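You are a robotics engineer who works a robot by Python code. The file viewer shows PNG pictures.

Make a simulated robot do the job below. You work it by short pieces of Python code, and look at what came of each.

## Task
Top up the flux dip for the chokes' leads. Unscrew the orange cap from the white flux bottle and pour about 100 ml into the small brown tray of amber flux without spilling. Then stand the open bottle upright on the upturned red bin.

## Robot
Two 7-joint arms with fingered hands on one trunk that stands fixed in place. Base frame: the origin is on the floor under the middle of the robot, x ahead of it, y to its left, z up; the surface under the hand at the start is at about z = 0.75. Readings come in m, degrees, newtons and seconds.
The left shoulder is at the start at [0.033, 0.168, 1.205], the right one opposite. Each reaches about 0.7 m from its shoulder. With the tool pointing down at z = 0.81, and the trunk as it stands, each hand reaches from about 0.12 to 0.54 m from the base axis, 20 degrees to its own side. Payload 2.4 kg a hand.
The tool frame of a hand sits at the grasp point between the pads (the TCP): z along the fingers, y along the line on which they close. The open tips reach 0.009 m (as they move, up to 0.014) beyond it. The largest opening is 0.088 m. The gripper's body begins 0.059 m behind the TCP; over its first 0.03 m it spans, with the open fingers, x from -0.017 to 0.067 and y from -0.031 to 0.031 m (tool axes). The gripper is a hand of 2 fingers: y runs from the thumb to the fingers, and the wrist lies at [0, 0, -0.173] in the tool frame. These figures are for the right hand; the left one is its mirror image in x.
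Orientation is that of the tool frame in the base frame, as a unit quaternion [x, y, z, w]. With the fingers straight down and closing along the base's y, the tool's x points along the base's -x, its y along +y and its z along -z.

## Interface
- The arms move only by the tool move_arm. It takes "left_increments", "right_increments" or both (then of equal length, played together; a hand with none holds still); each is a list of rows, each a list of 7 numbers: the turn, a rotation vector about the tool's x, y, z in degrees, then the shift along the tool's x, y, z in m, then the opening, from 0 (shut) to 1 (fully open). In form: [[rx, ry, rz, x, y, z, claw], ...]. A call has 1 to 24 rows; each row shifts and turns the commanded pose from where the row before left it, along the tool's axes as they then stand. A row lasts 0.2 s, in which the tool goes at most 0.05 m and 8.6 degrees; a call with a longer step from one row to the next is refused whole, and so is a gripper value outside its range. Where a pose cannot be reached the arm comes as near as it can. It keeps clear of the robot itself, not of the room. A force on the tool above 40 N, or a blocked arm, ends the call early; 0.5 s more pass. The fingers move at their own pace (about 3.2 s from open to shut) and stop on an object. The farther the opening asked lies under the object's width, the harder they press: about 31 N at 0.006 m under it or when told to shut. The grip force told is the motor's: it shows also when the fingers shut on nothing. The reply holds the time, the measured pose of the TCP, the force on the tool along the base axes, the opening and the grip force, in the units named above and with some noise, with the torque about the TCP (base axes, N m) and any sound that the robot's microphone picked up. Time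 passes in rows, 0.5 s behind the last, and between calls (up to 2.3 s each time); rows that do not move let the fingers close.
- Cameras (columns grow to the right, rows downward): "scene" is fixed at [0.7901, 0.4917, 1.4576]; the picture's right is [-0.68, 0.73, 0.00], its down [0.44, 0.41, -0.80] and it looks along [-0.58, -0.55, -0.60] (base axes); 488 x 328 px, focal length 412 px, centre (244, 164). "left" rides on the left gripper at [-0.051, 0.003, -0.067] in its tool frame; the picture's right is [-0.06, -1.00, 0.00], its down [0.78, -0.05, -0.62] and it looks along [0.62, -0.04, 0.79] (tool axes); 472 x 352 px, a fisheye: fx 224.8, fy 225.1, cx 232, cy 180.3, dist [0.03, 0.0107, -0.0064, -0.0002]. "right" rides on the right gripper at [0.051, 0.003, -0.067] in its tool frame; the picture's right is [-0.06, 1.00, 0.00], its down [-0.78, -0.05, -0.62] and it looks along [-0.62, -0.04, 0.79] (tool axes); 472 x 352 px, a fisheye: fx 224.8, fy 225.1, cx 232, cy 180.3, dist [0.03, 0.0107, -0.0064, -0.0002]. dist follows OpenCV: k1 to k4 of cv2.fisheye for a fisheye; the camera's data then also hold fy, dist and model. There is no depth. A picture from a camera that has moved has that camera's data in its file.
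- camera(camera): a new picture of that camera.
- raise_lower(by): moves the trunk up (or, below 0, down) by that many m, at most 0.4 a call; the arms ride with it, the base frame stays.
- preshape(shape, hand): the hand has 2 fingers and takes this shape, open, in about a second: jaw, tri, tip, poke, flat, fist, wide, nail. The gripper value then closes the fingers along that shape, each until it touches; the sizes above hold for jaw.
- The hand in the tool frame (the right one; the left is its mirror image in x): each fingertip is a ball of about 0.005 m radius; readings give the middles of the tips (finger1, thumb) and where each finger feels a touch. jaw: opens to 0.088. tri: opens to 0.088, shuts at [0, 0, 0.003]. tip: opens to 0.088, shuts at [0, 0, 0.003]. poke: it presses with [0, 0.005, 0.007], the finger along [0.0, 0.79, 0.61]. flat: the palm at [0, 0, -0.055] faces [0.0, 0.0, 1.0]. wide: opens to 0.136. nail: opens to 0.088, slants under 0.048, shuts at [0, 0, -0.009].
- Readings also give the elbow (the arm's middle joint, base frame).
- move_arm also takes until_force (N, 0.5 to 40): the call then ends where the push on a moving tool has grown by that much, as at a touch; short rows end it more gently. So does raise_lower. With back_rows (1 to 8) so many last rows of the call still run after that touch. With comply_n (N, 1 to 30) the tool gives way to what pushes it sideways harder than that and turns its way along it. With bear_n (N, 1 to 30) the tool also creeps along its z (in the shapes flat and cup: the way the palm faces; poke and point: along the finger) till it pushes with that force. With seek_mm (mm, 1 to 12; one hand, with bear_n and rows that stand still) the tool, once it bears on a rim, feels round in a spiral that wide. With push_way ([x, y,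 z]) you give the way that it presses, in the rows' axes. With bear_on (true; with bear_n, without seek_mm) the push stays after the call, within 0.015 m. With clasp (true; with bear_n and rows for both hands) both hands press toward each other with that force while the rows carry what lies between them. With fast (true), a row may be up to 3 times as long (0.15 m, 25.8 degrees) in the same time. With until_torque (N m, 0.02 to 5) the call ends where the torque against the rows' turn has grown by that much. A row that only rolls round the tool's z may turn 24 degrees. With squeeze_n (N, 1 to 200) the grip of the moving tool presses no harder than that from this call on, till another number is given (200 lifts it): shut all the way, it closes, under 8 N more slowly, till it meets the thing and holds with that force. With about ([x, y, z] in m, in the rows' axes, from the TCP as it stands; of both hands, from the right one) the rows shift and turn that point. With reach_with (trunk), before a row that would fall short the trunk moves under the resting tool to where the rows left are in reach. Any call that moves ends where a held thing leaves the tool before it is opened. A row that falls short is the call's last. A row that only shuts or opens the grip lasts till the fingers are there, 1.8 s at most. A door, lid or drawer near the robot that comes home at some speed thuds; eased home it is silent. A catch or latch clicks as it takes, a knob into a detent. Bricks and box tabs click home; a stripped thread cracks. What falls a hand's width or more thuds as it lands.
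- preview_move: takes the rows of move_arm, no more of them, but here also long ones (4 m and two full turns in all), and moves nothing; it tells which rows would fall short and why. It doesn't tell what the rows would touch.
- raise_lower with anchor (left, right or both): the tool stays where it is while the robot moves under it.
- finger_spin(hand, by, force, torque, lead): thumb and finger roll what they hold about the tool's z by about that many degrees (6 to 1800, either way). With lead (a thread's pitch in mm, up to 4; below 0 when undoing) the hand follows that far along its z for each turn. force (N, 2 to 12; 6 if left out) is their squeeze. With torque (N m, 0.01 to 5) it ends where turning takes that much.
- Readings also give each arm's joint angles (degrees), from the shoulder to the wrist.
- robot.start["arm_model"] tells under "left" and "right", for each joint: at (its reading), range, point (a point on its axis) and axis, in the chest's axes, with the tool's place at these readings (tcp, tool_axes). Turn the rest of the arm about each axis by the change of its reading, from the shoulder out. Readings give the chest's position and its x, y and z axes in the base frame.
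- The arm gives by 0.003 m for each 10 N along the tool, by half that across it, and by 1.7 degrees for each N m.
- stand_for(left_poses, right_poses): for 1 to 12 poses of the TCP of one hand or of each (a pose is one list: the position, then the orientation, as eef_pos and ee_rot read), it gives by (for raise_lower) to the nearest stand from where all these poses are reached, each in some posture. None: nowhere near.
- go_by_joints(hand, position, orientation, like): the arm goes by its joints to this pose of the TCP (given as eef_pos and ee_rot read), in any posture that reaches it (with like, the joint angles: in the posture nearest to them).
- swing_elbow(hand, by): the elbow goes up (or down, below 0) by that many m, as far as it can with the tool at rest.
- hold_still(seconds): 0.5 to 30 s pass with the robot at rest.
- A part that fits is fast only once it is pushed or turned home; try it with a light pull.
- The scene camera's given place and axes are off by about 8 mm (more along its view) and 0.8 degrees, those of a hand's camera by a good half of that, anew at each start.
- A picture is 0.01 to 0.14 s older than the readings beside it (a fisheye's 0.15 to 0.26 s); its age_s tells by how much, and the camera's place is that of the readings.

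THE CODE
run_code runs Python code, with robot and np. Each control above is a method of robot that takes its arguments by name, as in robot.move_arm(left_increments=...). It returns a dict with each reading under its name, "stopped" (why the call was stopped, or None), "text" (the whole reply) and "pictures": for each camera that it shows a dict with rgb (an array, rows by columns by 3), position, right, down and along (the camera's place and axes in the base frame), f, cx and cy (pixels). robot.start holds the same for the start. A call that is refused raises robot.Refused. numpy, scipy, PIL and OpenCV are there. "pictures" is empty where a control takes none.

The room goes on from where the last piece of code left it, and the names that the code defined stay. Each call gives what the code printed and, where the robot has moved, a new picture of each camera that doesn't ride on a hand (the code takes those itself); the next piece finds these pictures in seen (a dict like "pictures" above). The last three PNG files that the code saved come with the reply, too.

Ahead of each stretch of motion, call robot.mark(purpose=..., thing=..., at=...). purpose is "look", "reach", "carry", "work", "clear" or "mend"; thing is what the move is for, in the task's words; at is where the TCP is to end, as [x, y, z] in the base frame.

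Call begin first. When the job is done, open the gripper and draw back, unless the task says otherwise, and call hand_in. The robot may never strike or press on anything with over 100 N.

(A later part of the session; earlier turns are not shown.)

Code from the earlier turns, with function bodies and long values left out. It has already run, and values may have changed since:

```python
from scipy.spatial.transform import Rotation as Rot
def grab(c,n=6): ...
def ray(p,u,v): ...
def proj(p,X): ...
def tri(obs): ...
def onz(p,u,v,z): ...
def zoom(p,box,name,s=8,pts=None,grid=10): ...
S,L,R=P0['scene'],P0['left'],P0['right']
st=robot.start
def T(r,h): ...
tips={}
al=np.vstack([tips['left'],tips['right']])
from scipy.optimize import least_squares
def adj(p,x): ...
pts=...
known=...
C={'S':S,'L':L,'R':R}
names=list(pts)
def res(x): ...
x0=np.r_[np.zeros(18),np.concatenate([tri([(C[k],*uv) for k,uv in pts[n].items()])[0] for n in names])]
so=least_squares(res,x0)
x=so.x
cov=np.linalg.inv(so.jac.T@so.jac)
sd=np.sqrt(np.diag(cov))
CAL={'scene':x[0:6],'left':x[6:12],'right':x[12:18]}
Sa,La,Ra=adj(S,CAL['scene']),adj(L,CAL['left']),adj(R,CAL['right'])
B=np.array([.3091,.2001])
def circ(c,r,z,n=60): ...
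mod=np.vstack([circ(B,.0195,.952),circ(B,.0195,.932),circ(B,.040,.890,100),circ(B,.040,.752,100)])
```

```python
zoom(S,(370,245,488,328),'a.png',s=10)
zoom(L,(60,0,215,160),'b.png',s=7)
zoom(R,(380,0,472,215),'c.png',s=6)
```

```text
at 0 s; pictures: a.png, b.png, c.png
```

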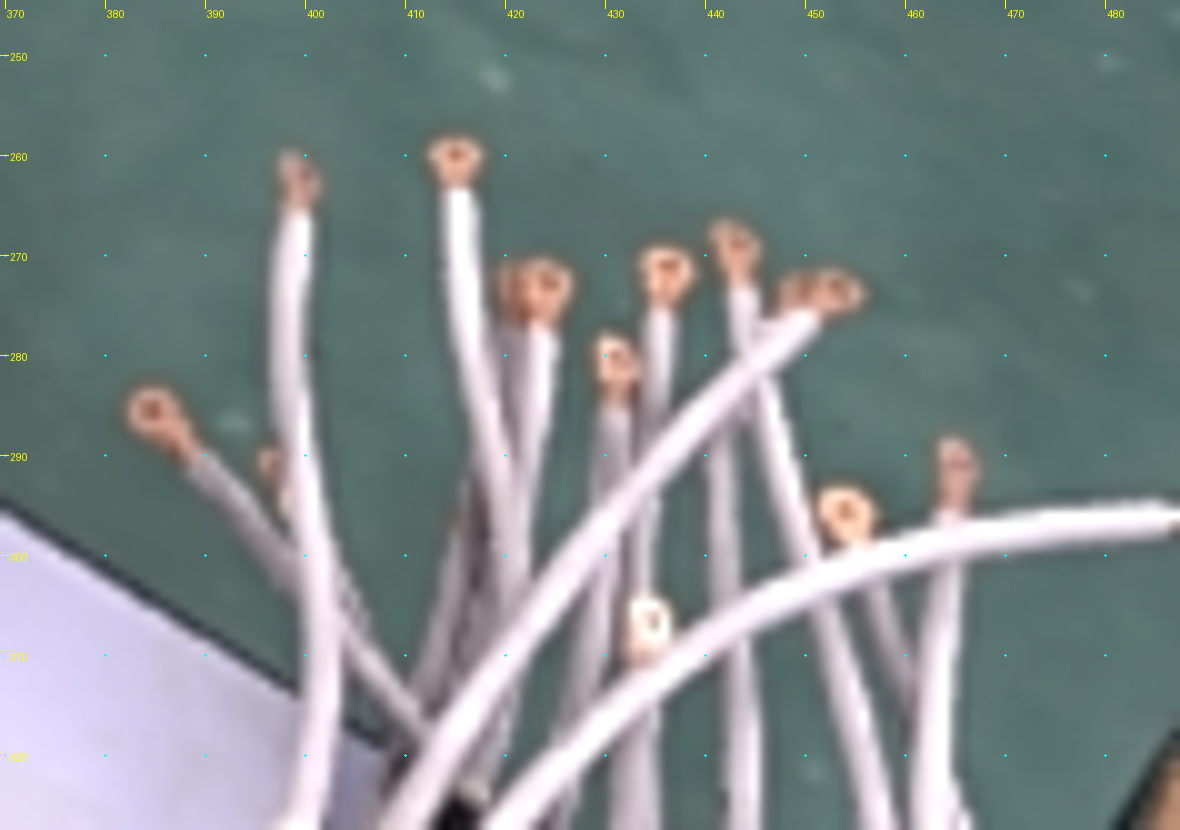

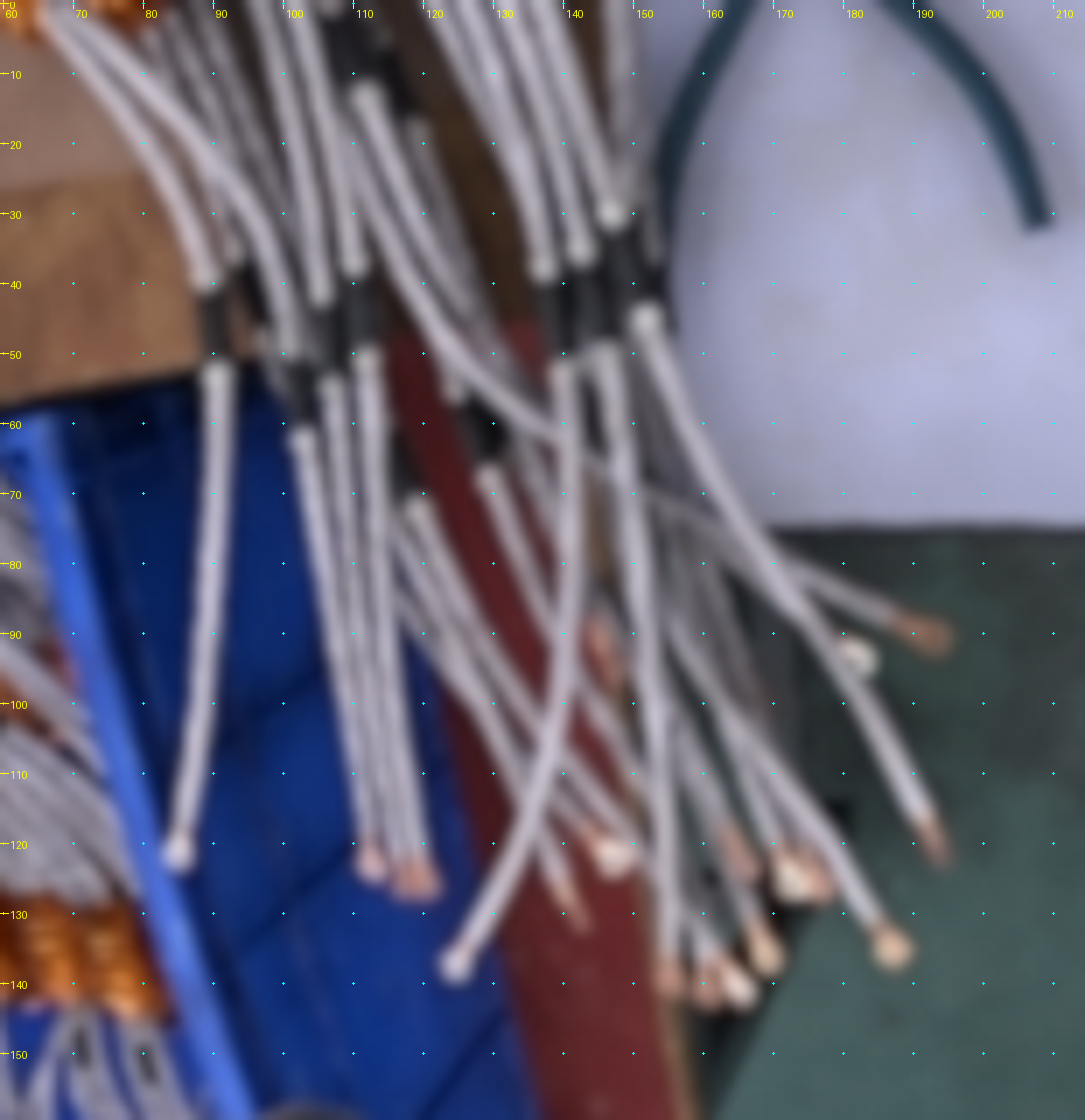

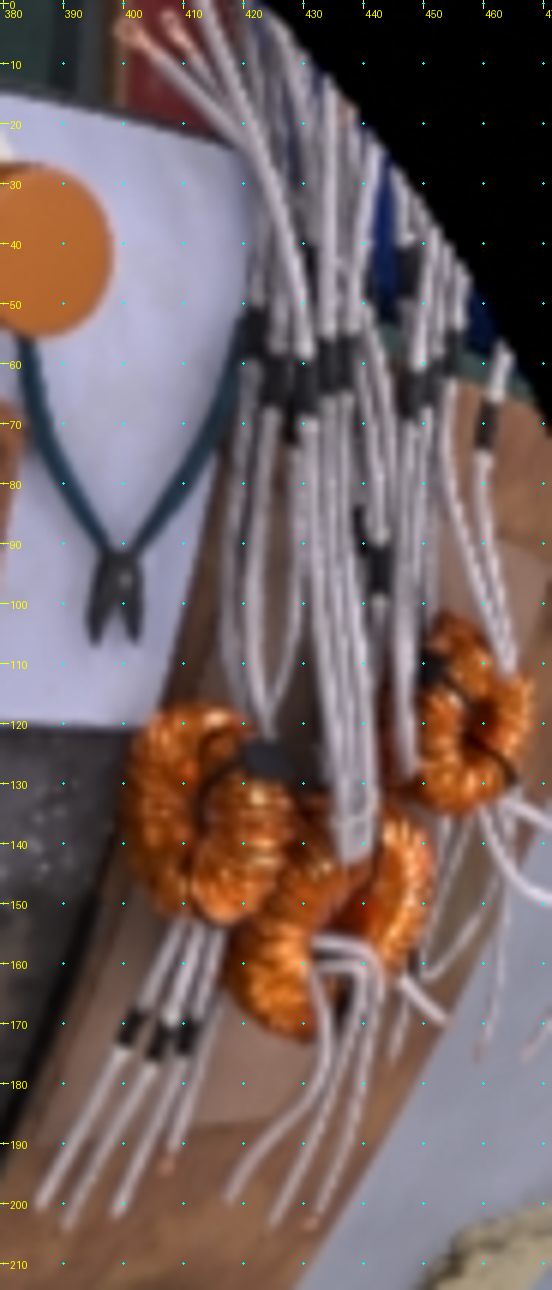

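```python
print(tri([(Sa,385,285.5),(La,192.5,90.5),(Ra,401,4.5)]))
print(tri([(Sa,399.5,262),(La,193,120.5)]))
print(tri([(Sa,415,260.3),(La,187,135)]))
print(tri([(Sa,453,273.5),(La,155,139)]))
print('band',tri([(La,152,45),(Ra,430,57)]),tri([(La,146,50),(Ra,434.5,54)]))
print('choke',onz(Ra,401,135,.80),onz(Ra,412,145,.84))
# finger joints in tool frame
p,q=T(st,'right')
for uv in [(113,187.5),(111,229),(359,175.5),(365,220),(133,215),(135,175),(337,166),(342,220),(173,310),(309,305)]:
    o,d=ray(Ra,*uv); o=q.inv().apply(o-p); d=q.inv().apply(d)
    print(uv,[o+d*(xx-o[0])/d[0] for xx in (0.007,0.0)])
AM=st['arm_model']
def fk(h,ang,chest=None):
    m=AM[h]; cp,ca=chest if chest else (np.array(st['chest position']),np.array(st['chest axes']))
    Rm=np.eye(3); t=np.zeros(3); P=[]
    for i in range(7):
        a=np.array(m['axis'][i]); a=a/np.linalg.norm(a); c=np.array(m['point'][i])
        P.append(Rm@c+t)
        Ri=Rot.from_rotvec(a*np.radians(ang[i]-m['at'][i])).as_matrix()
        t=Rm@(c-Ri@c)+t; Rm=Rm@Ri
    tcp=Rm@np.array(m['tcp'])+t; A=Rm@np.array(m['tool_axes']).T
    return cp+ca.T@tcp,Rot.from_matrix(ca.T@A),np.array([cp+ca.T@x for x in P])
def ik(h,pos,rot,seed,w=1e-4):
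    rg=np.array(AM[h]['range']); seed=np.clip(np.array(seed,float),rg[:,0]+.1,rg[:,1]-.1)
    def f(a):
        p,r,_=fk(h,a); return np.r_[(p-pos)*10,(r*rot.inv()).as_rotvec(),(a-seed)*w]
    s=least_squares(f,seed,bounds=(rg[:,0],rg[:,1])); return s.x,np.linalg.norm(s.fun[:6])
def Rside(yaw,pitch=0):
    R0=Rot.from_matrix(np.array([[0,0,-1],[0,1,0],[1,0,0.]]).T)
    return Rot.from_euler('z',yaw,degrees=True)*Rot.from_euler('y',pitch,degrees=True)*R0
for yaw in (-30,-15,0,15):
    a,e=ik('left',np.r_[B,.84],Rside(yaw),[20,50,-60,100,100,-60,100]); print(yaw,a.round(0),round(e,3),fk('left',a)[2][3])
```

```text
(array([0.2235, 0.3637, 0.7636]), [0.0007, 0.0002, 0.0007])
(array([0.1618, 0.361 , 0.7782]), [0.0003, 0.0003])
(array([0.116 , 0.3793, 0.7577]), [0.0003, 0.0003])
(array([0.1102, 0.4535, 0.7719]), [0.0, 0.0])
band (array([0.3229, 0.4305, 0.8074]), [0.0001, 0.0001]) (array([0.3139, 0.4421, 0.8084]), [0.0006, 0.0006])
choke [0.5231 0.4081 0.8   ] [0.5279 0.4165 0.84  ]
(113, 187.5) [array([ 0.007 , -0.0448, -0.014 ]), array([ 0.    , -0.0519, -0.0052])]
(111, 229) [array([ 0.007 , -0.0368, -0.0337]), array([-0.    , -0.0428, -0.0279])]
(359, 175.5) [array([ 0.007 ,  0.0445, -0.0141]), array([ 0.    ,  0.0509, -0.0053])]
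(365, 220) [array([ 0.007 ,  0.0372, -0.0344]), array([ 0.    ,  0.0424, -0.0288])]
(133, 215) [array([ 0.007 , -0.0312, -0.0279]), array([ 0.    , -0.0362, -0.0213])]
(135, 175) [array([ 0.007 , -0.0379, -0.007 ]), array([ 0.    , -0.044 ,  0.0029])]
(337, 166) [array([ 0.007 ,  0.0381, -0.0078]), array([0.    , 0.0435, 0.0019])]
(342, 220) [array([ 0.007 ,  0.03  , -0.0335]), array([ 0.    ,  0.0342, -0.0277])]
(173, 310) [array([ 0.007 , -0.0131, -0.0561]), array([ 0.    , -0.0155, -0.0538])]
(309, 305) [array([ 0.007 ,  0.0152, -0.056 ]), array([ 0.    ,  0.0172, -0.0536])]
-30 [ -2.  57. -56.  91.  53.  48.  78.] 0.0 [0.0344 0.3808 1.0365]
-15 [-16.  46. -38.  96.  62.  43.  62.] 0.0 [-0.0102  0.3512  1.0092]
0 [-24.  29. -23.  99.  64.  38.  48.] 0.0 [-0.0528  0.291   0.9784]
15 [-25.  13. -15.  98.  65.  39.  36.] 0.0 [-0.0688  0.2226  0.9589]
at 0 s; pictures: none, as the robot has not moved
```

```python
print(robot.camera(camera='scene').keys())
from scipy.spatial.transform import Slerp
def rows_from(poses,p0,r0):
    out=[]
    for p,r,c in poses:
        out.append(list(np.degrees((r0.inv()*r).as_rotvec()))+list(r0.inv().apply(p-p0))+[float(c)]); p0,r0=p,r
    return [[float(v) for v in o] for o in out]
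YAW=-10
Rg=Rside(YAW); zg=Rg.apply([0,0,1])
G=np.r_[B,.835]+zg*.002
PRE=G-zg*.07
a0=np.array(st['left_joint angles'])
for seed in ([0,50,-50,100,70,40,70],[10,70,-70,100,70,70,70],[-30,30,-20,100,70,30,50]):
    a1,e=ik('left',PRE,Rg,seed); print(a1.round(0),e)
    for s in np.linspace(0,1,9):
        p,r,P=fk('left',a0+(a1-a0)*s); print('  ',p,r.apply([0,0,1]),'wr',P[5],'el',P[3])
p0,r0=T(st,'left')
sl=Slerp([0,1],Rot.concatenate([r0,Rg])); N=16
ss=np.linspace(0,1,N+1)[1:]
poses=[(p0+(PRE-p0)*s,sl(s),1) for s in ss]
pv=robot.preview_move(left_increments=rows_from(poses,p0,r0)); print(pv)
```

```text
dict_keys(['stopped', 'text', 'taken', 'pictures'])
[-21.  52. -49.  99.  69.  60.  55.] 1.790800672860956e-05
   [0.2985 0.2866 1.1584] [ 0.0008  0.0006 -1.    ] wr [0.2984 0.2865 1.3314] el [0.1211 0.4243 1.2191]
   [0.3483 0.2405 1.1009] [ 0.1003 -0.2368 -0.9664] wr [0.331  0.2815 1.2681] el [0.1346 0.4194 1.1943]
   [0.3851 0.2002 1.0453] [ 0.2154 -0.4399 -0.8719] wr [0.3479 0.2763 1.1962] el [0.1402 0.4138 1.1641]
   [0.4074 0.17   0.9929] [ 0.3508 -0.5834 -0.7325] wr [0.3468 0.2709 1.1197] el [0.1364 0.4076 1.131 ]
   [0.4135 0.153  0.9446] [ 0.5036 -0.6496 -0.5695] wr [0.3264 0.2654 1.0432] el [0.1221 0.4008 1.098 ]
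   [0.4013 0.1504 0.9019] [ 0.6619 -0.6315 -0.4039] wr [0.2868 0.2597 0.9718] el [0.0974 0.3934 1.0684]
   [0.3689 0.1615 0.8668] [ 0.8074 -0.5339 -0.251 ] wr [0.2292 0.254  0.9103] el [0.0633 0.3854 1.0454]
   [0.3155 0.1835 0.8431] [ 0.9204 -0.373  -0.1173] wr [0.1562 0.248  0.8634] el [0.0219 0.3769 1.0319]
   [0.2421 0.2119 0.835 ] [ 0.9848 -0.1737  0.    ] wr [0.0717 0.242  0.835 ] el [-0.024   0.3678  1.0301]
[ -3.  58. -74.  99.  81.  72.  51.] 2.2831089867157382e-05
   [0.2985 0.2866 1.1584] [ 0.0008  0.0006 -1.    ] wr [0.2984 0.2865 1.3314] el [0.1211 0.4243 1.2191]
   [0.3466 0.2391 1.0992] [ 0.0908 -0.2534 -0.9631] wr [0.3309 0.2829 1.2659] el [0.1323 0.4204 1.1975]
   [0.3821 0.1988 1.043 ] [ 0.2037 -0.4616 -0.8634] wr [0.3469 0.2787 1.1924] el [0.1377 0.4161 1.1721]
   [0.4038 0.17   0.9901] [ 0.3431 -0.6002 -0.7225] wr [0.3445 0.2739 1.1152] el [0.1364 0.4113 1.1444]
   [0.4097 0.1549 0.9415] [ 0.5015 -0.6568 -0.5631] wr [0.3229 0.2685 1.039 ] el [0.1277 0.4062 1.1163]
   [0.3973 0.1535 0.8987] [ 0.663  -0.6307 -0.4033] wr [0.2826 0.2626 0.9685] el [0.1114 0.4007 1.0896]
   [0.3652 0.1644 0.8644] [ 0.8087 -0.5305 -0.2542] wr [0.2253 0.2562 0.9084] el [0.0879 0.3947 1.0665]
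   [0.313 0.185 0.842] [ 0.9206 -0.3717 -0.1201] wr [0.1537 0.2493 0.8628] el [0.0582 0.3884 1.0487]
   [0.2421 0.2119 0.835 ] [ 0.9848 -0.1737  0.    ] wr [0.0717 0.242  0.835 ] el [0.0235 0.3818 1.0379]
[-32.  42. -28.  99.  53.  48.  63.] 3.6065579558706135e-05
   [0.2985 0.2866 1.1584] [ 0.0008  0.0006 -1.    ] wr [0.2984 0.2865 1.3314] el [0.1211 0.4243 1.2191]
   [0.3523 0.2401 1.1035] [ 0.1178 -0.2144 -0.9696] wr [0.3319 0.2772 1.2713] el [0.1394 0.4172 1.1914]
   [0.392  0.1974 1.0493] [ 0.2402 -0.4122 -0.8789] wr [0.3505 0.2687 1.2014] el [0.1473 0.4089 1.1554]
   [0.4161 0.164  0.9981] [ 0.3744 -0.5618 -0.7377] wr [0.3513 0.2612 1.1257] el [0.142  0.3995 1.1152]
   [0.4232 0.1447 0.9507] [ 0.5229 -0.6361 -0.5674] wr [0.3327 0.2548 1.0489] el [0.1221 0.389  1.0755]
   [0.4112 0.1423 0.9078] [ 0.6776 -0.6207 -0.3944] wr [0.294  0.2497 0.9761] el [0.088  0.3775 1.0417]
   [0.3777 0.1558 0.8711] [ 0.8196 -0.5204 -0.2398] wr [0.2359 0.2459 0.9126] el [0.0419 0.3651 1.0186]
   [0.321  0.1812 0.8448] [ 0.9268 -0.3589 -0.1106] wr [0.1606 0.2434 0.864 ] el [-0.0123  0.3518  1.0103]
   [0.2421 0.2119 0.835 ] [ 0.9848 -0.1736 -0.    ] wr [0.0717 0.242  0.835 ] el [-0.0696  0.3377  1.0192]
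{'stopped': None, 'text': 'left hand would fall short: row 5, 6, 7, 8, 9, 10, 11, 12, 13, 14, 15, 16 (row 5: joint 4 at its end (1 is at the shoulder); short by 0.017 m and 4.0 degrees; another posture of the arm reaches the last pose; with reach_with the robot looks for a place from which the rows are in reach)\nleft fingertips at the last pose, as now bent (base frame): [[0.252, 0.258, 0.835], [0.235, 0.161, 0.835]]', 'left hand would fall short': 'row 5, 6, 7, 8, 9, 10, 11, 12, 13, 14, 15, 16 (row 5: joint 4 at its end (1 is at the shoulder); short by 0.017 m and 4.0 degrees; another posture of the arm reaches the last pose; with reach_with the robot looks for a place from which the rows are in reach)', 'left fingertips at the last pose, as now bent (base frame)': [[0.252, 0.258, 0.835], [0.235, 0.161, 0.835]], 'pictures': {}}
at 0 s; pictures: scene
```

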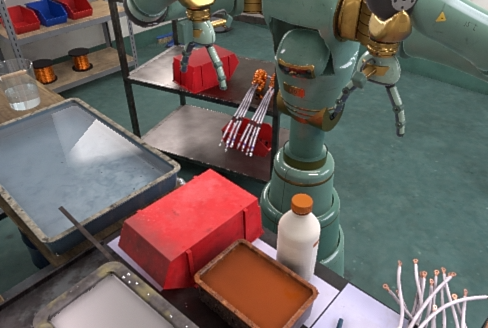

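```python
from math import comb
def bez(cp,s):
    cp=np.array(cp,float); n=len(cp)-1
    return sum(comb(n,i)*s**i*(1-s)**(n-i)*cp[i] for i in range(n+1))
def sm(s,a=0,b=1):
    t=np.clip((s-a)/(b-a),0,1); return t*t*(3-2*t)
def resample(fn,dp=.035,dr=7.,nmin=2,ease=True,N=None):
    ss=np.linspace(0,1,301); Q=[fn(s) for s in ss]
    d=[max(np.linalg.norm(Q[i+1][0]-Q[i][0])/dp,np.degrees((Q[i][1].inv()*Q[i+1][1]).magnitude())/dr,1e-9) for i in range(300)]
    c=np.r_[0,np.cumsum(d)]
    if N is None: N=max(nmin,int(np.ceil(c[-1]+(2 if ease else 0))))
    w=np.ones(N)
    if ease and N>=4: w[0]=w[-1]=.33; w[1]=w[-2]=.67
    u=np.cumsum(w)/w.sum()*c[-1]
    return [fn(np.interp(x,c,ss)) for x in u]
def simik(h,poses,a,pr=True):
    for p,r,c in poses:
        a,e=ik(h,p,r,a,w=3e-4)
        if pr: print('  ',p,a.round(0),round(e,3),fk(h,a)[2][3])
    return a
def mk(inw,a=.1):
    def fn(s):
        p=bez([p0,(.25,.26,1.0),(.15,.228,.835),PRE],s); u=sm(s,a,1)
        return p,Rot.from_euler('z',-inw*np.sin(np.pi*u),degrees=True)*sl(u),1
    return fn
for inw in (0,15,30,45):
    poses=resample(mk(inw),N=18)
    rows=rows_from(poses,p0,r0)+[[0,0,0,0,0,.07,1]]+[[0,0,50,0,0,0,1]]*5
    print(inw,robot.preview_move(left_increments=rows)['text'])
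    print(simik('left',poses,a0,pr=False).round(0))
```

```text
0 left hand would fall short: row 6, 7, 8, 9, 10, 11, 12, 13, 14, 15, 16, 17, 18, 19, 20, 21, 22, 23 (row 6: joint 4 at its end (1 is at the shoulder); short by 0.028 m and 6.0 degrees; another posture of the arm reaches the last pose; with reach_with the robot looks for a place from which the rows are in reach)
left fingertips at the last pose, as now bent (base frame): [[0.31, 0.181, 0.79], [0.316, 0.215, 0.883]]
[-39.  14.   3.  99.  -5.  34. 106.]
15 left hand would fall short: row 6, 7, 8, 9, 10, 11, 12, 13, 14, 15, 16, 17, 18, 19, 20, 21, 22, 23 (row 6: joint 4 at its end (1 is at the shoulder); short by 0.027 m and 7.0 degrees; another posture of the arm reaches the last pose; with reach_with the robot looks for a place from which the rows are in reach)
left fingertips at the last pose, as now bent (base frame): [[0.31, 0.182, 0.789], [0.316, 0.215, 0.883]]
[-39.  14.   3.  99.  -4.  34. 106.]
30 left hand would fall short: row 6, 7, 8, 9, 10, 11, 12, 13, 14, 15, 16, 17, 18, 19, 20, 21, 22, 23 (row 6: joint 4 at its end (1 is at the shoulder); short by 0.025 m and 8.0 degrees; another posture of the arm reaches the last pose; with reach_with the robot looks for a place from which the rows are in reach)
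left fingertips at the last pose, as now bent (base frame): [[0.31, 0.181, 0.789], [0.316, 0.215, 0.882]]
[  38.   52. -130.   99.  101.   97.   51.]
45 left hand would fall short: row 6, 7, 8, 9 (row 6: joint 4 at its end (1 is at the shoulder); short by 0.023 m and 10.0 degrees; another posture of the arm reaches the last pose; with reach_with the robot looks for a place from which the rows are in reach)
left fingertips at the last pose, as now bent (base frame): [[0.31, 0.181, 0.789], [0.316, 0.215, 0.883]]
[  38.   52. -131.   99.  101.   98.   52.]
at 0 s; pictures: scene
```

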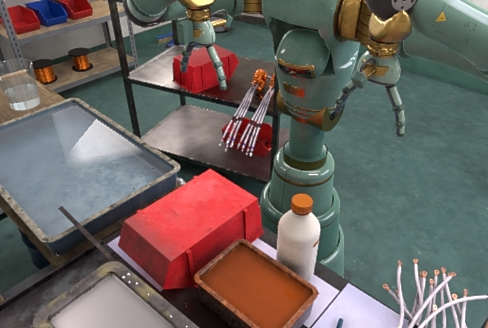

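```python
SH=np.array([.033,.168,1.205])
W0=p0-r0.apply([0,0,.173]); W1=PRE-zg*.173
def mk(inw,a=.25,c1=(.31,.32,1.12),c2=(.10,.33,.98)):
    def fn(s):
        w=bez([W0,c1,c2,W1],s); u=sm(s,a,1)
        r=Rot.from_euler('z',-inw*np.sin(np.pi*u),degrees=True)*sl(u)
        return w+r.apply([0,0,.173]),r,1
    return fn
for inw in (0,20,35,50):
    poses=resample(mk(inw),N=18)
    rows=rows_from(poses,p0,r0)+[[0,0,0,0,0,.07,1]]+[[0,0,30,0,0,0,1]]*5
    print(inw,robot.preview_move(left_increments=rows)['text'])
    print(simik('left',poses,a0,pr=inw==35).round(0))
    print([round(float(np.linalg.norm(p-r.apply([0,0,.173])-SH)),3) for p,r,c in poses])
```

```text
0 left hand would fall short: row 11, 12, 13, 14, 15, 16, 17, 18, 19, 20, 21, 22, 23, 24 (row 11: joint 7 at its end (1 is at the shoulder); short by 0.01 m and 9.0 degrees; another posture of the arm reaches the last pose; with reach_with the robot looks for a place from which the rows are in reach)
left fingertips at the last pose, as now bent (base frame): [[0.306, 0.156, 0.86], [0.32, 0.241, 0.81]]
[-39.  16.   1.  99.   1.  34. 102.]
[0.318, 0.309, 0.297, 0.286, 0.276, 0.268, 0.264, 0.264, 0.266, 0.27, 0.276, 0.284, 0.294, 0.306, 0.322, 0.346, 0.369, 0.379]
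20 left hand would fall short: row 11, 12, 13, 14, 15, 16, 17, 18, 19, 20, 21, 22 (row 11: joint 7 at its end (1 is at the shoulder); short by 0.005 m and 3.0 degrees; another posture of the arm reaches the last pose; with reach_with the robot looks for a place from which the rows are in reach)
left fingertips at the last pose, as now bent (base frame): [[0.305, 0.156, 0.86], [0.32, 0.24, 0.81]]
[-37.  -0.  16.  99. -36.  40. 130.]
[0.317, 0.309, 0.296, 0.284, 0.274, 0.266, 0.264, 0.264, 0.266, 0.27, 0.276, 0.284, 0.295, 0.307, 0.322, 0.343, 0.368, 0.379]
35 every row is in reach
left fingertips at the last pose, as now bent (base frame): [[0.306, 0.156, 0.86], [0.321, 0.24, 0.81]]
   [0.3031 0.2915 1.1412] [  91.   77.  -63.  117.  102. -112.  132.] 0.0 [0.1161 0.4262 1.2149]
   [0.3008 0.2959 1.1093] [  87.   81.  -66.  120.   99. -106.  130.] 0.0 [0.102  0.4305 1.2092]
   [0.2915 0.3018 1.0623] [ 81.  85. -71. 124.  94. -97. 129.] 0.0 [0.0812 0.4351 1.2044]
   [0.2759 0.3065 1.0169] [ 75.  89. -76. 127.  88. -87. 128.] 0.0 [0.0625 0.4379 1.2028]
   [0.2619 0.3087 0.971 ] [ 70.  93. -82. 130.  79. -75. 125.] 0.0 [0.0472 0.4392 1.2029]
   [0.2595 0.304  0.9391] [ 65.  94. -88. 131.  71. -62. 120.] 0.0 [0.0398 0.4395 1.2026]
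   [0.2597 0.2939 0.9185] [ 62.  95. -92. 131.  63. -51. 116.] 0.0 [0.0372 0.4395 1.2015]
   [0.2592 0.2792 0.903 ] [ 59.  94. -95. 131.  56. -40. 114.] 0.0 [0.0369 0.4395 1.1992]
   [0.257  0.2606 0.891 ] [ 57.  93. -99. 131.  46. -28. 114.] 0.0 [0.0386 0.4393 1.1952]
   [0.2531 0.2395 0.8823] [  55.   92. -104.  130.   28.  -17.  125.] 0.001 [0.0424 0.4389 1.1889]
   [0.2495 0.2193 0.8772] [ 41.  89. -96. 128. -25. -11. 172.] 0.016 [0.0487 0.4378 1.1793]
   [0.2491 0.206  0.8754] [-44.  73.  -8. 126. -37.  -4. 172.] 0.002 [-0.0106  0.425   1.1287]
   [0.2518 0.2021 0.8754] [-46.  56.  -3. 123. -41.   4. 166.] 0.0 [-0.0643  0.3907  1.0833]
   [0.2548 0.2054 0.8753] [-45.  40.   2. 119. -42.  12. 159.] 0.0 [-0.1035  0.3416  1.0464]
   [0.2557 0.213  0.8734] [-44.  25.   7. 115. -40.  19. 151.] 0.0 [-0.1261  0.2856  1.0183]
   [0.2524 0.2207 0.8661] [-41.  12.  12. 110. -38.  28. 141.] 0.0 [-0.1326  0.2282  0.9978]
   [0.2455 0.219  0.8488] [-39.   3.  15. 103. -36.  36. 133.] 0.0 [-0.1266  0.1875  0.9855]
   [0.2421 0.2119 0.835 ] [-37.   0.  15.  99. -35.  39. 129.] 0.0 [-0.1214  0.1754  0.9811]
[-37.   0.  15.  99. -35.  39. 129.]
[0.317, 0.307, 0.293, 0.28, 0.27, 0.265, 0.264, 0.264, 0.266, 0.27, 0.277, 0.287, 0.298, 0.31, 0.324, 0.343, 0.366, 0.379]
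50 left hand would fall short: row 11 (row 11: the arm can't take that pose from this posture; short by 0.006 m and 2.0 degrees; another posture of the arm reaches the last pose; with reach_with the robot looks for a place from which the rows are in reach)
left fingertips at the last pose, as now bent (base frame): [[0.305, 0.156, 0.86], [0.32, 0.241, 0.811]]
[  17.   58. -101.   99.   90.   83.   50.]
[0.316, 0.305, 0.29, 0.276, 0.267, 0.264, 0.264, 0.264, 0.266, 0.271, 0.28, 0.29, 0.301, 0.313, 0.326, 0.344, 0.364, 0.379]
at 0 s; pictures: scene
```

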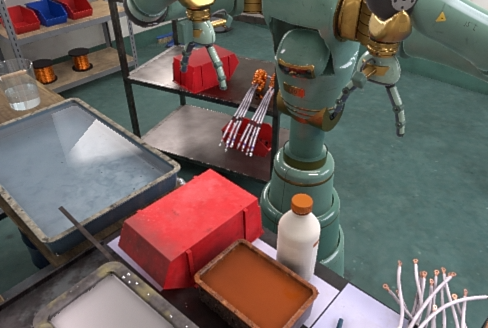

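```python
YAW=-15
Rg=Rside(YAW); zg=Rg.apply([0,0,1])
G=np.r_[B,.835]+zg*.002
PRE=G-zg*.075
sl=Slerp([0,1],Rot.concatenate([r0,Rg]))
W1=PRE-zg*.173
HP=np.array([[0,.05,.005],[0,-.05,.005],[0,.045,-.03],[0,-.045,-.03],[-.06,0,-.06]])
def clear(poses):
    m=1
    for p,r,c in poses:
        X=p+r.apply(HP); d=np.hypot(np.maximum(np.linalg.norm(X[:,:2]-B,axis=1)-.04,0),np.maximum(X[:,2]-.95,0)); m=min(m,d.min())
    return round(m,3)
for c1,c2 in [((.29,.34,1.10),(.05,.35,.95)),((.27,.33,1.05),(.05,.32,.95)),((.29,.32,1.08),(.03,.33,1.0))]:
  for a in (.25,.35):
    for inw in (20,28,35,42):
        poses=resample(mk(inw,a,c1,c2),N=20)
        rows=rows_from(poses,p0,r0)+[[0,0,0,0,0,.075,1]]+[[0,0,40,0,0,0,1]]*3
        print(c1,a,inw,clear(poses),round(min(p[2] for p,r,c in poses),3),robot.preview_move(left_increments=rows)['text'].split('\n')[0][:150])
```

```text
(0.29, 0.34, 1.1) 0.25 20 0.044 0.835 left hand would fall short: row 13, 14, 15, 16, 17, 18, 19, 20, 21, 22, 23, 24 (row 13: joint 3, 7 at its end (1 is at the shoulder); short by 0.012 m
(0.29, 0.34, 1.1) 0.25 28 0.041 0.835 left hand would fall short: row 13, 14, 15, 16, 17, 18, 19, 20, 21, 22, 23, 24 (row 13: joint 3, 7 at its end (1 is at the shoulder); short by 0.013 m
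(0.29, 0.34, 1.1) 0.25 35 0.034 0.835 left hand would fall short: row 13, 14, 15, 16, 17, 18, 19, 20, 21, 22, 23, 24 (row 13: joint 3, 7 at its end (1 is at the shoulder); short by 0.014 m
(0.29, 0.34, 1.1) 0.25 42 0.03 0.835 left hand would fall short: row 13, 14, 15, 16, 17, 18, 19, 20, 21, 22, 23, 24 (row 13: joint 3 at its end (1 is at the shoulder); short by 0.017 m an
(0.29, 0.34, 1.1) 0.35 20 0.044 0.835 left hand would fall short: row 12, 13, 14, 15, 16, 17, 18, 19, 20, 21, 22, 23, 24 (row 12: joint 7 at its end (1 is at the shoulder); short by 0.004 
(0.29, 0.34, 1.1) 0.35 28 0.042 0.835 left hand would fall short: row 13, 14, 15, 16, 17, 18, 19, 20, 21, 22, 23, 24 (row 13: joint 3, 7 at its end (1 is at the shoulder); short by 0.018 m
(0.29, 0.34, 1.1) 0.35 35 0.036 0.835 left hand would fall short: row 13, 14, 15, 16, 17, 18, 19, 20, 21, 22, 23, 24 (row 13: joint 7 at its end (1 is at the shoulder); short by 0.019 m an
(0.29, 0.34, 1.1) 0.35 42 0.033 0.835 left hand would fall short: row 13, 14, 15, 16, 17, 18, 19, 20, 21, 22, 23 (row 13: joint 7 at its end (1 is at the shoulder); short by 0.021 m and 9.
(0.27, 0.33, 1.05) 0.25 20 0.043 0.835 left hand would fall short: row 12, 13, 14, 15, 16, 17, 18, 19, 20, 21, 22, 23, 24 (row 12: joint 7 at its end (1 is at the shoulder); short by 0.005 
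(0.27, 0.33, 1.05) 0.25 28 0.032 0.835 every row is in reach
(0.27, 0.33, 1.05) 0.25 35 0.027 0.835 left hand would fall short: row 13 (row 13: joint 7 at its end (1 is at the shoulder); short by 0.017 m and 8.0 degrees; another posture of the arm re
(0.27, 0.33, 1.05) 0.25 42 0.026 0.835 left hand would fall short: row 13 (row 13: joint 7 at its end (1 is at the shoulder); short by 0.017 m and 9.0 degrees; another posture of the arm re
(0.27, 0.33, 1.05) 0.35 20 0.044 0.826 left hand would fall short: row 12 (row 12: joint 7 at its end (1 is at the shoulder); short by 0.004 m and 2.0 degrees; another posture of the arm re
(0.27, 0.33, 1.05) 0.35 28 0.035 0.826 left hand would fall short: row 13 (row 13: joint 7 at its end (1 is at the shoulder); short by 0.019 m and 9.0 degrees; another posture of the arm re
(0.27, 0.33, 1.05) 0.35 35 0.03 0.826 every row is in reach
(0.27, 0.33, 1.05) 0.35 42 0.029 0.826 left hand would fall short: row 13 (row 13: joint 7 at its end (1 is at the shoulder); short by 0.017 m and 7.0 degrees; another posture of the arm re
(0.29, 0.32, 1.08) 0.25 20 0.044 0.835 left hand would fall short: row 13, 14, 15, 16, 17, 18, 19, 20, 21, 22, 23, 24 (row 13: joint 3, 7 at its end (1 is at the shoulder); short by 0.009 m
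(0.29, 0.32, 1.08) 0.25 28 0.038 0.835 left hand would fall short: row 13, 14, 15, 16, 17, 18, 19, 20, 21, 22, 23, 24 (row 13: joint 3, 7 at its end (1 is at the shoulder); short by 0.009 m
(0.29, 0.32, 1.08) 0.25 35 0.033 0.835 left hand would fall short: row 13, 14, 15, 16, 17, 18, 19, 20, 21, 22, 23, 24 (row 13: joint 3, 7 at its end (1 is at the shoulder); short by 0.01 m 
(0.29, 0.32, 1.08) 0.25 42 0.032 0.835 left hand would fall short: row 13, 14, 15, 16, 17, 18, 19, 20, 21, 22, 23, 24 (row 13: joint 3 at its end (1 is at the shoulder); short by 0.012 m an
(0.29, 0.32, 1.08) 0.35 20 0.044 0.835 left hand would fall short: row 13, 14, 15, 16, 17, 18, 19, 20, 21, 22, 23, 24 (row 13: joint 3, 7 at its end (1 is at the shoulder); short by 0.013 m
(0.29, 0.32, 1.08) 0.35 28 0.041 0.835 left hand would fall short: row 13, 14, 15, 16, 17, 18, 19, 20, 21, 22, 23, 24 (row 13: joint 3, 7 at its end (1 is at the shoulder); short by 0.013 m
(0.29, 0.32, 1.08) 0.35 35 0.037 0.835 left hand would fall short: row 13, 14, 15, 16, 17, 18, 19, 20, 21, 22, 23, 24 (row 13: joint 3, 7 at its end (1 is at the shoulder); short by 0.013 m
(0.29, 0.32, 1.08) 0.35 42 0.035 0.835 left hand would fall short: row 13, 14, 15, 16, 17, 18, 19, 20, 21, 22, 23, 24 (row 13: joint 3, 7 at its end (1 is at the shoulder); short by 0.013 m
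at 0 s; pictures: scene
```

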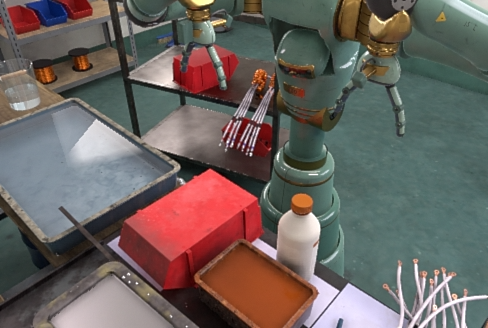

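```python
f0=mk(25,.25,(.27,.33,1.05),(.05,.32,.95))
for se in (.45,.52,.58):
    poses=resample(lambda s:f0(s*se))
    print(se,len(poses),robot.preview_move(left_increments=rows_from(poses,p0,r0))['text'])
    am=simik('left',poses,a0,pr=False); print(am.round(0))
    a1,e=ik('left',PRE,Rg,[0,58,-70,98,72,62,60]); print(a1.round(0))
    Q=[]
    for s in np.linspace(0,1,9):
        p,r,P=fk('left',am+(a1-am)*s); Q.append((p,r,1)); print('  ',p,r.apply([0,0,1]),'wr',P[5],'el',P[3])
    print(clear(poses),clear(Q))
```

```text
0.45 12 every row is in reach
left fingertips at the last pose, as now bent (base frame): [[0.24, 0.341, 0.873], [0.214, 0.246, 0.876]]
[  57.   95. -100.  131.   48.  -41.  128.]
[ -6.  60. -70.  97.  74.  69.  57.]
   [0.2275 0.2963 0.8771] [ 0.2514 -0.1018 -0.9625] wr [0.184  0.3139 1.0437] el [0.0322 0.4395 1.1993]
   [0.237  0.2607 0.8616] [ 0.2913 -0.2984 -0.9089] wr [0.1866 0.3123 1.0189] el [0.0479 0.4384 1.186 ]
   [0.2451 0.2273 0.8518] [ 0.3455 -0.4707 -0.8118] wr [0.1853 0.3088 0.9923] el [0.0596 0.4357 1.1687]
   [0.2525 0.1997 0.8468] [ 0.4214 -0.6008 -0.6793] wr [0.1796 0.3037 0.9644] el [0.0663 0.4314 1.1485]
   [0.259  0.1808 0.8451] [ 0.5215 -0.6727 -0.5249] wr [0.1688 0.2972 0.936 ] el [0.0676 0.4255 1.1266]
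   [0.2636 0.1729 0.8446] [ 0.641  -0.6748 -0.3656] wr [0.1527 0.2897 0.9079] el [0.0633 0.4182 1.1042]
   [0.264  0.1771 0.8433] [ 0.7678 -0.6024 -0.2182] wr [0.1311 0.2814 0.8811] el [0.0532 0.4094 1.0826]
   [0.2569 0.1932 0.8401] [ 0.8832 -0.4593 -0.0948] wr [0.104  0.2727 0.8565] el [0.0378 0.3993 1.063 ]
   [0.2386 0.219  0.835 ] [ 0.9659 -0.2588 -0.    ] wr [0.0714 0.2638 0.835 ] el [0.0175 0.3879 1.0465]
0.05 0.0
0.52 14 every row is in reach
left fingertips at the last pose, as now bent (base frame): [[0.248, 0.317, 0.853], [0.207, 0.226, 0.857]]
[  54.   93. -107.  129.   24.  -26.  138.]
[ -6.  60. -70.  97.  74.  69.  57.]
   [0.2275 0.2742 0.8571] [ 0.3894 -0.2204 -0.8943] wr [0.1601 0.3123 1.0119] el [0.0376 0.4391 1.1907]
   [0.2245 0.2395 0.846 ] [ 0.359  -0.4105 -0.8382] wr [0.1624 0.3105 0.9911] el [0.0511 0.4374 1.177 ]
   [0.2241 0.2076 0.8414] [ 0.361  -0.573  -0.7358] wr [0.1617 0.3068 0.9688] el [0.0606 0.4343 1.16  ]
   [0.2272 0.1818 0.8417] [ 0.4038 -0.6913 -0.5992] wr [0.1574 0.3014 0.9454] el [0.0657 0.4297 1.1408]
   [0.2336 0.1649 0.8445] [ 0.4887 -0.7503 -0.4453] wr [0.1491 0.2948 0.9216] el [0.0659 0.4238 1.1203]
   [0.2417 0.1596 0.8472] [ 0.6078 -0.7379 -0.2935] wr [0.1365 0.2873 0.898 ] el [0.061  0.4165 1.0996]
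   [0.2482 0.1671 0.8472] [ 0.7439 -0.6484 -0.1619] wr [0.1194 0.2794 0.8753] el [0.0511 0.4081 1.0797]
   [0.2487 0.1876 0.8431] [ 0.8725 -0.4845 -0.063 ] wr [0.0978 0.2714 0.854 ] el [0.0364 0.3985 1.0617]
   [0.2386 0.219  0.835 ] [ 0.9659 -0.2588 -0.    ] wr [0.0714 0.2638 0.835 ] el [0.0175 0.3879 1.0465]
0.047 0.0
0.58 15 every row is in reach
left fingertips at the last pose, as now bent (base frame): [[0.252, 0.291, 0.844], [0.202, 0.206, 0.849]]
[  51.   90. -112.  127.  -17.  -18.  171.]
[ -6.  60. -70.  97.  74.  69.  57.]
   [0.2266 0.2515 0.8482] [ 0.4971 -0.3374 -0.7994] wr [0.1405 0.3098 0.9865] el [0.0451 0.4381 1.1801]
   [0.2054 0.2215 0.8322] [ 0.3615 -0.4977 -0.7884] wr [0.1429 0.3076 0.9686] el [0.0559 0.4357 1.1663]
   [0.1914 0.1907 0.8277] [ 0.281  -0.6524 -0.7039] wr [0.1428 0.3036 0.9495] el [0.0631 0.4321 1.15  ]
   [0.1872 0.1633 0.8318] [ 0.2743 -0.7781 -0.5651] wr [0.1397 0.298  0.9297] el [0.0662 0.4273 1.132 ]
   [0.1934 0.1445 0.8404] [ 0.3466 -0.8489 -0.399 ] wr [0.1335 0.2914 0.9095] el [0.065  0.4214 1.1131]
   [0.2078 0.1386 0.8485] [ 0.4865 -0.8411 -0.2363] wr [0.1237 0.2842 0.8894] el [0.0593 0.4144 1.0943]
   [0.2253 0.149  0.8518] [ 0.6655 -0.739  -0.1053] wr [0.1101 0.2769 0.87  ] el [0.0494 0.4064 1.0763]
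   [0.2384 0.1765 0.8473] [ 0.8413 -0.54   -0.0253] wr [0.0928 0.27   0.8517] el [0.0353 0.3976 1.0602]
   [0.2386 0.219  0.835 ] [ 0.9659 -0.2588 -0.    ] wr [0.0714 0.2638 0.835 ] el [0.0175 0.3879 1.0465]
0.045 0.003
at 0 s; pictures: scene
```

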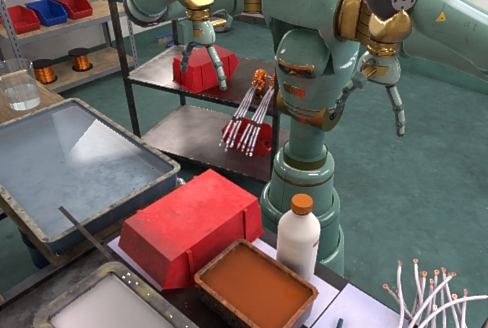

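```python
import time
def fkv(h,A):
    m=AM[h]; cp,ca=np.array(st['chest position']),np.array(st['chest axes']); n=len(A)
    Rm=np.tile(np.eye(3),(n,1,1)); t=np.zeros((n,3))
    for i in range(7):
        a=np.array(m['axis'][i]); a=a/np.linalg.norm(a); c=np.array(m['point'][i])
        Ri=Rot.from_rotvec(np.outer(np.radians(A[:,i]-m['at'][i]),a)).as_matrix()
        t=np.einsum('nij,nj->ni',Rm,c-Ri@c)+t; Rm=Rm@Ri
    return cp+(Rm@np.array(m['tcp'])+t)@ca, ca.T@Rm@np.array(m['tool_axes']).T
aS,_=ik('left',p0,r0,a0,w=1e-3)
NS=41; ss=np.linspace(0,1,NS); K=6
BM=np.array([[comb(K,i)*s**i*(1-s)**(K-i) for i in range(K+1)] for s in ss])
def traj(x): return BM@np.vstack([aS,x.reshape(K,7)])
def cost(x):
    A=traj(x); P,M=fkv('left',A)
    X=P[:,None,:]+np.einsum('nij,kj->nki',M,HP)
    d=np.hypot(np.maximum(np.linalg.norm(X[...,:2]-B,axis=2)-.04,-.0),np.maximum(X[...,2]-.95,0))
    return np.r_[np.radians(np.diff(A,axis=0)).ravel(),8*np.diff(P,axis=0).ravel(),1.0*np.diff(M,axis=0).ravel(),
       60*np.diff(P,2,axis=0).ravel(),
       30*np.maximum(.05-d,0).ravel(),30*np.maximum(.83-X[...,2],0).ravel(),.1*np.maximum(A[:,3]-134,0),100*(P[-1]-PRE),20*(M[-1]-Rg.as_matrix()).ravel()]
a1=np.array([-6,60,-70,97,74,69,57.])
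xi=np.array([aS+(a1-aS)*k/K+np.array([-25,10,0,25,0,0,0])*np.sin(np.pi*k/K) for k in range(1,K+1)])
so=least_squares(cost,xi.ravel(),max_nfev=200); xo=so.x
A=traj(xo); P,M=fkv('left',A)
for i in range(0,NS,2): print(A[i].round(0),P[i],M[i][:,2])
CP=np.vstack([aS,xo.reshape(K,7)])
pe,re,_=fk('left',CP[-1]); ps,rs,_=fk('left',CP[0])
def fL(s):
    p,r,_=fk('left',bez(CP,s)); 
    return p+(PRE-pe)*s+(p0-ps)*(1-s),Rot.from_rotvec((Rg*re.inv()).as_rotvec()*s+(r0*rs.inv()).as_rotvec()*(1-s))*r,1
for N in (17,18,19,20,21,22):
    poses=resample(fL,N=N)
    rows=rows_from(poses,p0,r0)
    print(N,clear(poses),np.linalg.norm(np.array(rows)[:,:3],axis=1).max(),np.linalg.norm(np.array(rows)[:,3:6],axis=1).max(),robot.preview_move(left_increments=rows+[[0,0,0,0,0,.075,1]]+[[0,0,120,0,0,0,1]])['text'].split('\n')[0][:200])
```

```text
[  93.   76.  -62.  116.  104. -115.  133.] [0.303  0.2892 1.157 ] [-0.0018 -0.0021 -1.    ]
[  90.   81.  -63.  120.  103. -107.  129.] [0.299  0.2911 1.1362] [ 0.0457 -0.049  -0.9978]
[ 86.  86. -64. 123. 102. -99. 125.] [0.2948 0.2928 1.1157] [ 0.0944 -0.0965 -0.9909]
[ 82.  92. -65. 126. 100. -90. 120.] [0.2903 0.2944 1.0954] [ 0.1424 -0.1417 -0.9797]
[ 77.  97. -67. 129.  99. -80. 115.] [0.2855 0.2959 1.0753] [ 0.1888 -0.1833 -0.9648]
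[ 73. 101. -69. 131.  98. -70. 111.] [0.2802 0.2972 1.0555] [ 0.2339 -0.2212 -0.9468]
[ 67. 105. -71. 132.  97. -60. 106.] [0.2746 0.2981 1.0361] [ 0.2784 -0.2559 -0.9258]
[ 62. 108. -74. 133.  96. -50. 101.] [0.2687 0.2983 1.0173] [ 0.3234 -0.2877 -0.9015]
[ 57. 110. -76. 134.  95. -39.  96.] [0.2628 0.2977 0.9993] [ 0.3697 -0.3171 -0.8734]
[ 51. 111. -79. 134.  94. -29.  92.] [0.2571 0.296  0.9822] [ 0.4179 -0.3444 -0.8407]
[ 46. 111. -82. 134.  92. -18.  87.] [0.2518 0.2934 0.9659] [ 0.4683 -0.3696 -0.8026]
[ 40. 110. -84. 133.  91.  -7.  83.] [0.247  0.2896 0.9504] [ 0.5209 -0.3925 -0.7581]
[ 35. 107. -86. 132.  90.   3.  79.] [0.2428 0.2848 0.9356] [ 0.5757 -0.4125 -0.706 ]
[ 30. 104. -88. 130.  89.  14.  76.] [0.2392 0.2789 0.9214] [ 0.6323 -0.4285 -0.6455]
[ 25. 100. -90. 127.  87.  24.  72.] [0.2361 0.2721 0.9077] [ 0.6901 -0.4388 -0.5756]
[ 21.  95. -91. 124.  86.  34.  69.] [0.2336 0.2645 0.8944] [ 0.7479 -0.4412 -0.496 ]
[ 17.  89. -91. 120.  84.  44.  66.] [0.2318 0.2563 0.8817] [ 0.8041 -0.4335 -0.4068]
[ 14.  82. -91. 116.  83.  53.  63.] [0.2309 0.2475 0.8694] [ 0.8564 -0.4134 -0.3094]
[ 11.  76. -91. 110.  82.  61.  60.] [0.2312 0.2384 0.8576] [ 0.9022 -0.379  -0.2062]
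[  9.  68. -90. 104.  81.  69.  58.] [0.2333 0.2289 0.8462] [ 0.9392 -0.3283 -0.1013]
[  7.  61. -88.  98.  81.  76.  55.] [0.2377 0.2192 0.8351] [ 0.9659 -0.259  -0.0003]
17 0.044 6.706862673467884 0.03354275556675688 every row is in reach
18 0.044 6.287951813985335 0.031446759199676676 every row is in reach
19 0.044 5.918772501666815 0.029597234112783213 every row is in reach
20 0.044 5.590007137127137 0.02795246218192128 every row is in reach
21 0.044 5.29590250356876 0.026481610531350345 every row is in reach
22 0.044 5.031130328082337 0.02515776672341668 every row is in reach
at 0 s; pictures: scene
```

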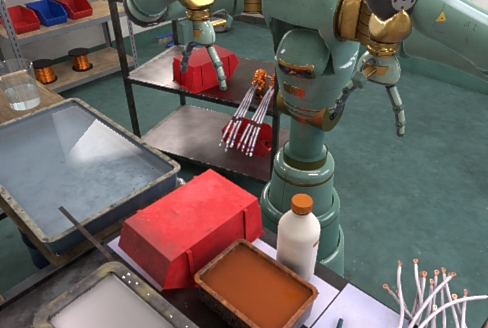

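```python
CMD={'left':(p0.copy(),r0),'right':T(st,'right')}
LAST=[st]
def show(r,hs=('left','right')):
    print('t',r['time'],'stopped',r['stopped'])
    for h in hs:
        print(h,r[h+'_eef_pos'],r[h+'_ee_rot'],'F',r[h+'_wrist_force'],'M',r[h+'_wrist_torque'],'w',r[h+'_width'],'g',r[h+'_grasp_force'],'J',r[h+'_joint angles'],'el',r[h+'_elbow'])
    for k in r:
        if k not in st: print(' ',k,':',r[k])
def go(left=None,right=None,**kw):
    a={}
    if left: a['left_increments']=rows_from(left,*CMD['left'])
    if right: a['right_increments']=rows_from(right,*CMD['right'])
    r=robot.move_arm(**a,**kw); LAST[0]=r
    for h,ps in (('left',left),('right',right)):
        if ps: CMD[h]=T(r,h) if r['stopped'] else (ps[-1][0].copy(),ps[-1][1])
    return r
def prev(left=None,right=None):
    a={}
    if left: a['left_increments']=rows_from(left,*CMD['left'])
    if right: a['right_increments']=rows_from(right,*CMD['right'])
    return robot.preview_move(**a)['text']
robot.mark(purpose='reach',thing='white flux bottle',at=[float(v) for v in G])
r=go(left=resample(fL,N=18)); show(r); print(r['pictures'].keys())
print(PRE,Rg.as_quat())
L1=adj(grab('left'),CAL['left']); R1=adj(grab('right'),CAL['right'])
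mod=np.vstack([circ(B,.0395,z,100) for z in (.752,.80,.835,.88)])
zoom(L1,(0,0,472,352),'a.png',s=3,pts=proj(L1,mod),grid=0)
zoom(R1,(236,0,472,176),'b.png',s=4,grid=0)
```

```text
t 4.5 stopped None
left [0.2385, 0.2192, 0.8349] [0.094, 0.7, -0.092, 0.702] F [-0.1, 0.5, 0.3] M [0.01, 0.0, -0.01] w 0.0879 g 0.1 J [28.3, 58.4, -117.1, 98.0, 90.0, 88.0, 53.5] el [0.0898, 0.3859, 1.0543]
right [0.3581, 0.0031, 1.1516] [0.0, 1.0, -0.001, -0.001] F [-0.2, -0.1, -0.1] M [0.02, 0.02, 0.03] w 0.0882 g 0.0 J [93.0, 15.8, -64.5, 97.8, 93.8, -115.3, -7.1] el [0.2961, -0.2173, 1.2175]
  left joints allow a turn about the tool's z of : [220.0, -110.0]
dict_keys([])
[0.2386 0.219  0.835 ] [ 0.0923  0.7011 -0.0923  0.7011]
at 4 s; pictures: scene, a.png, b.png
```

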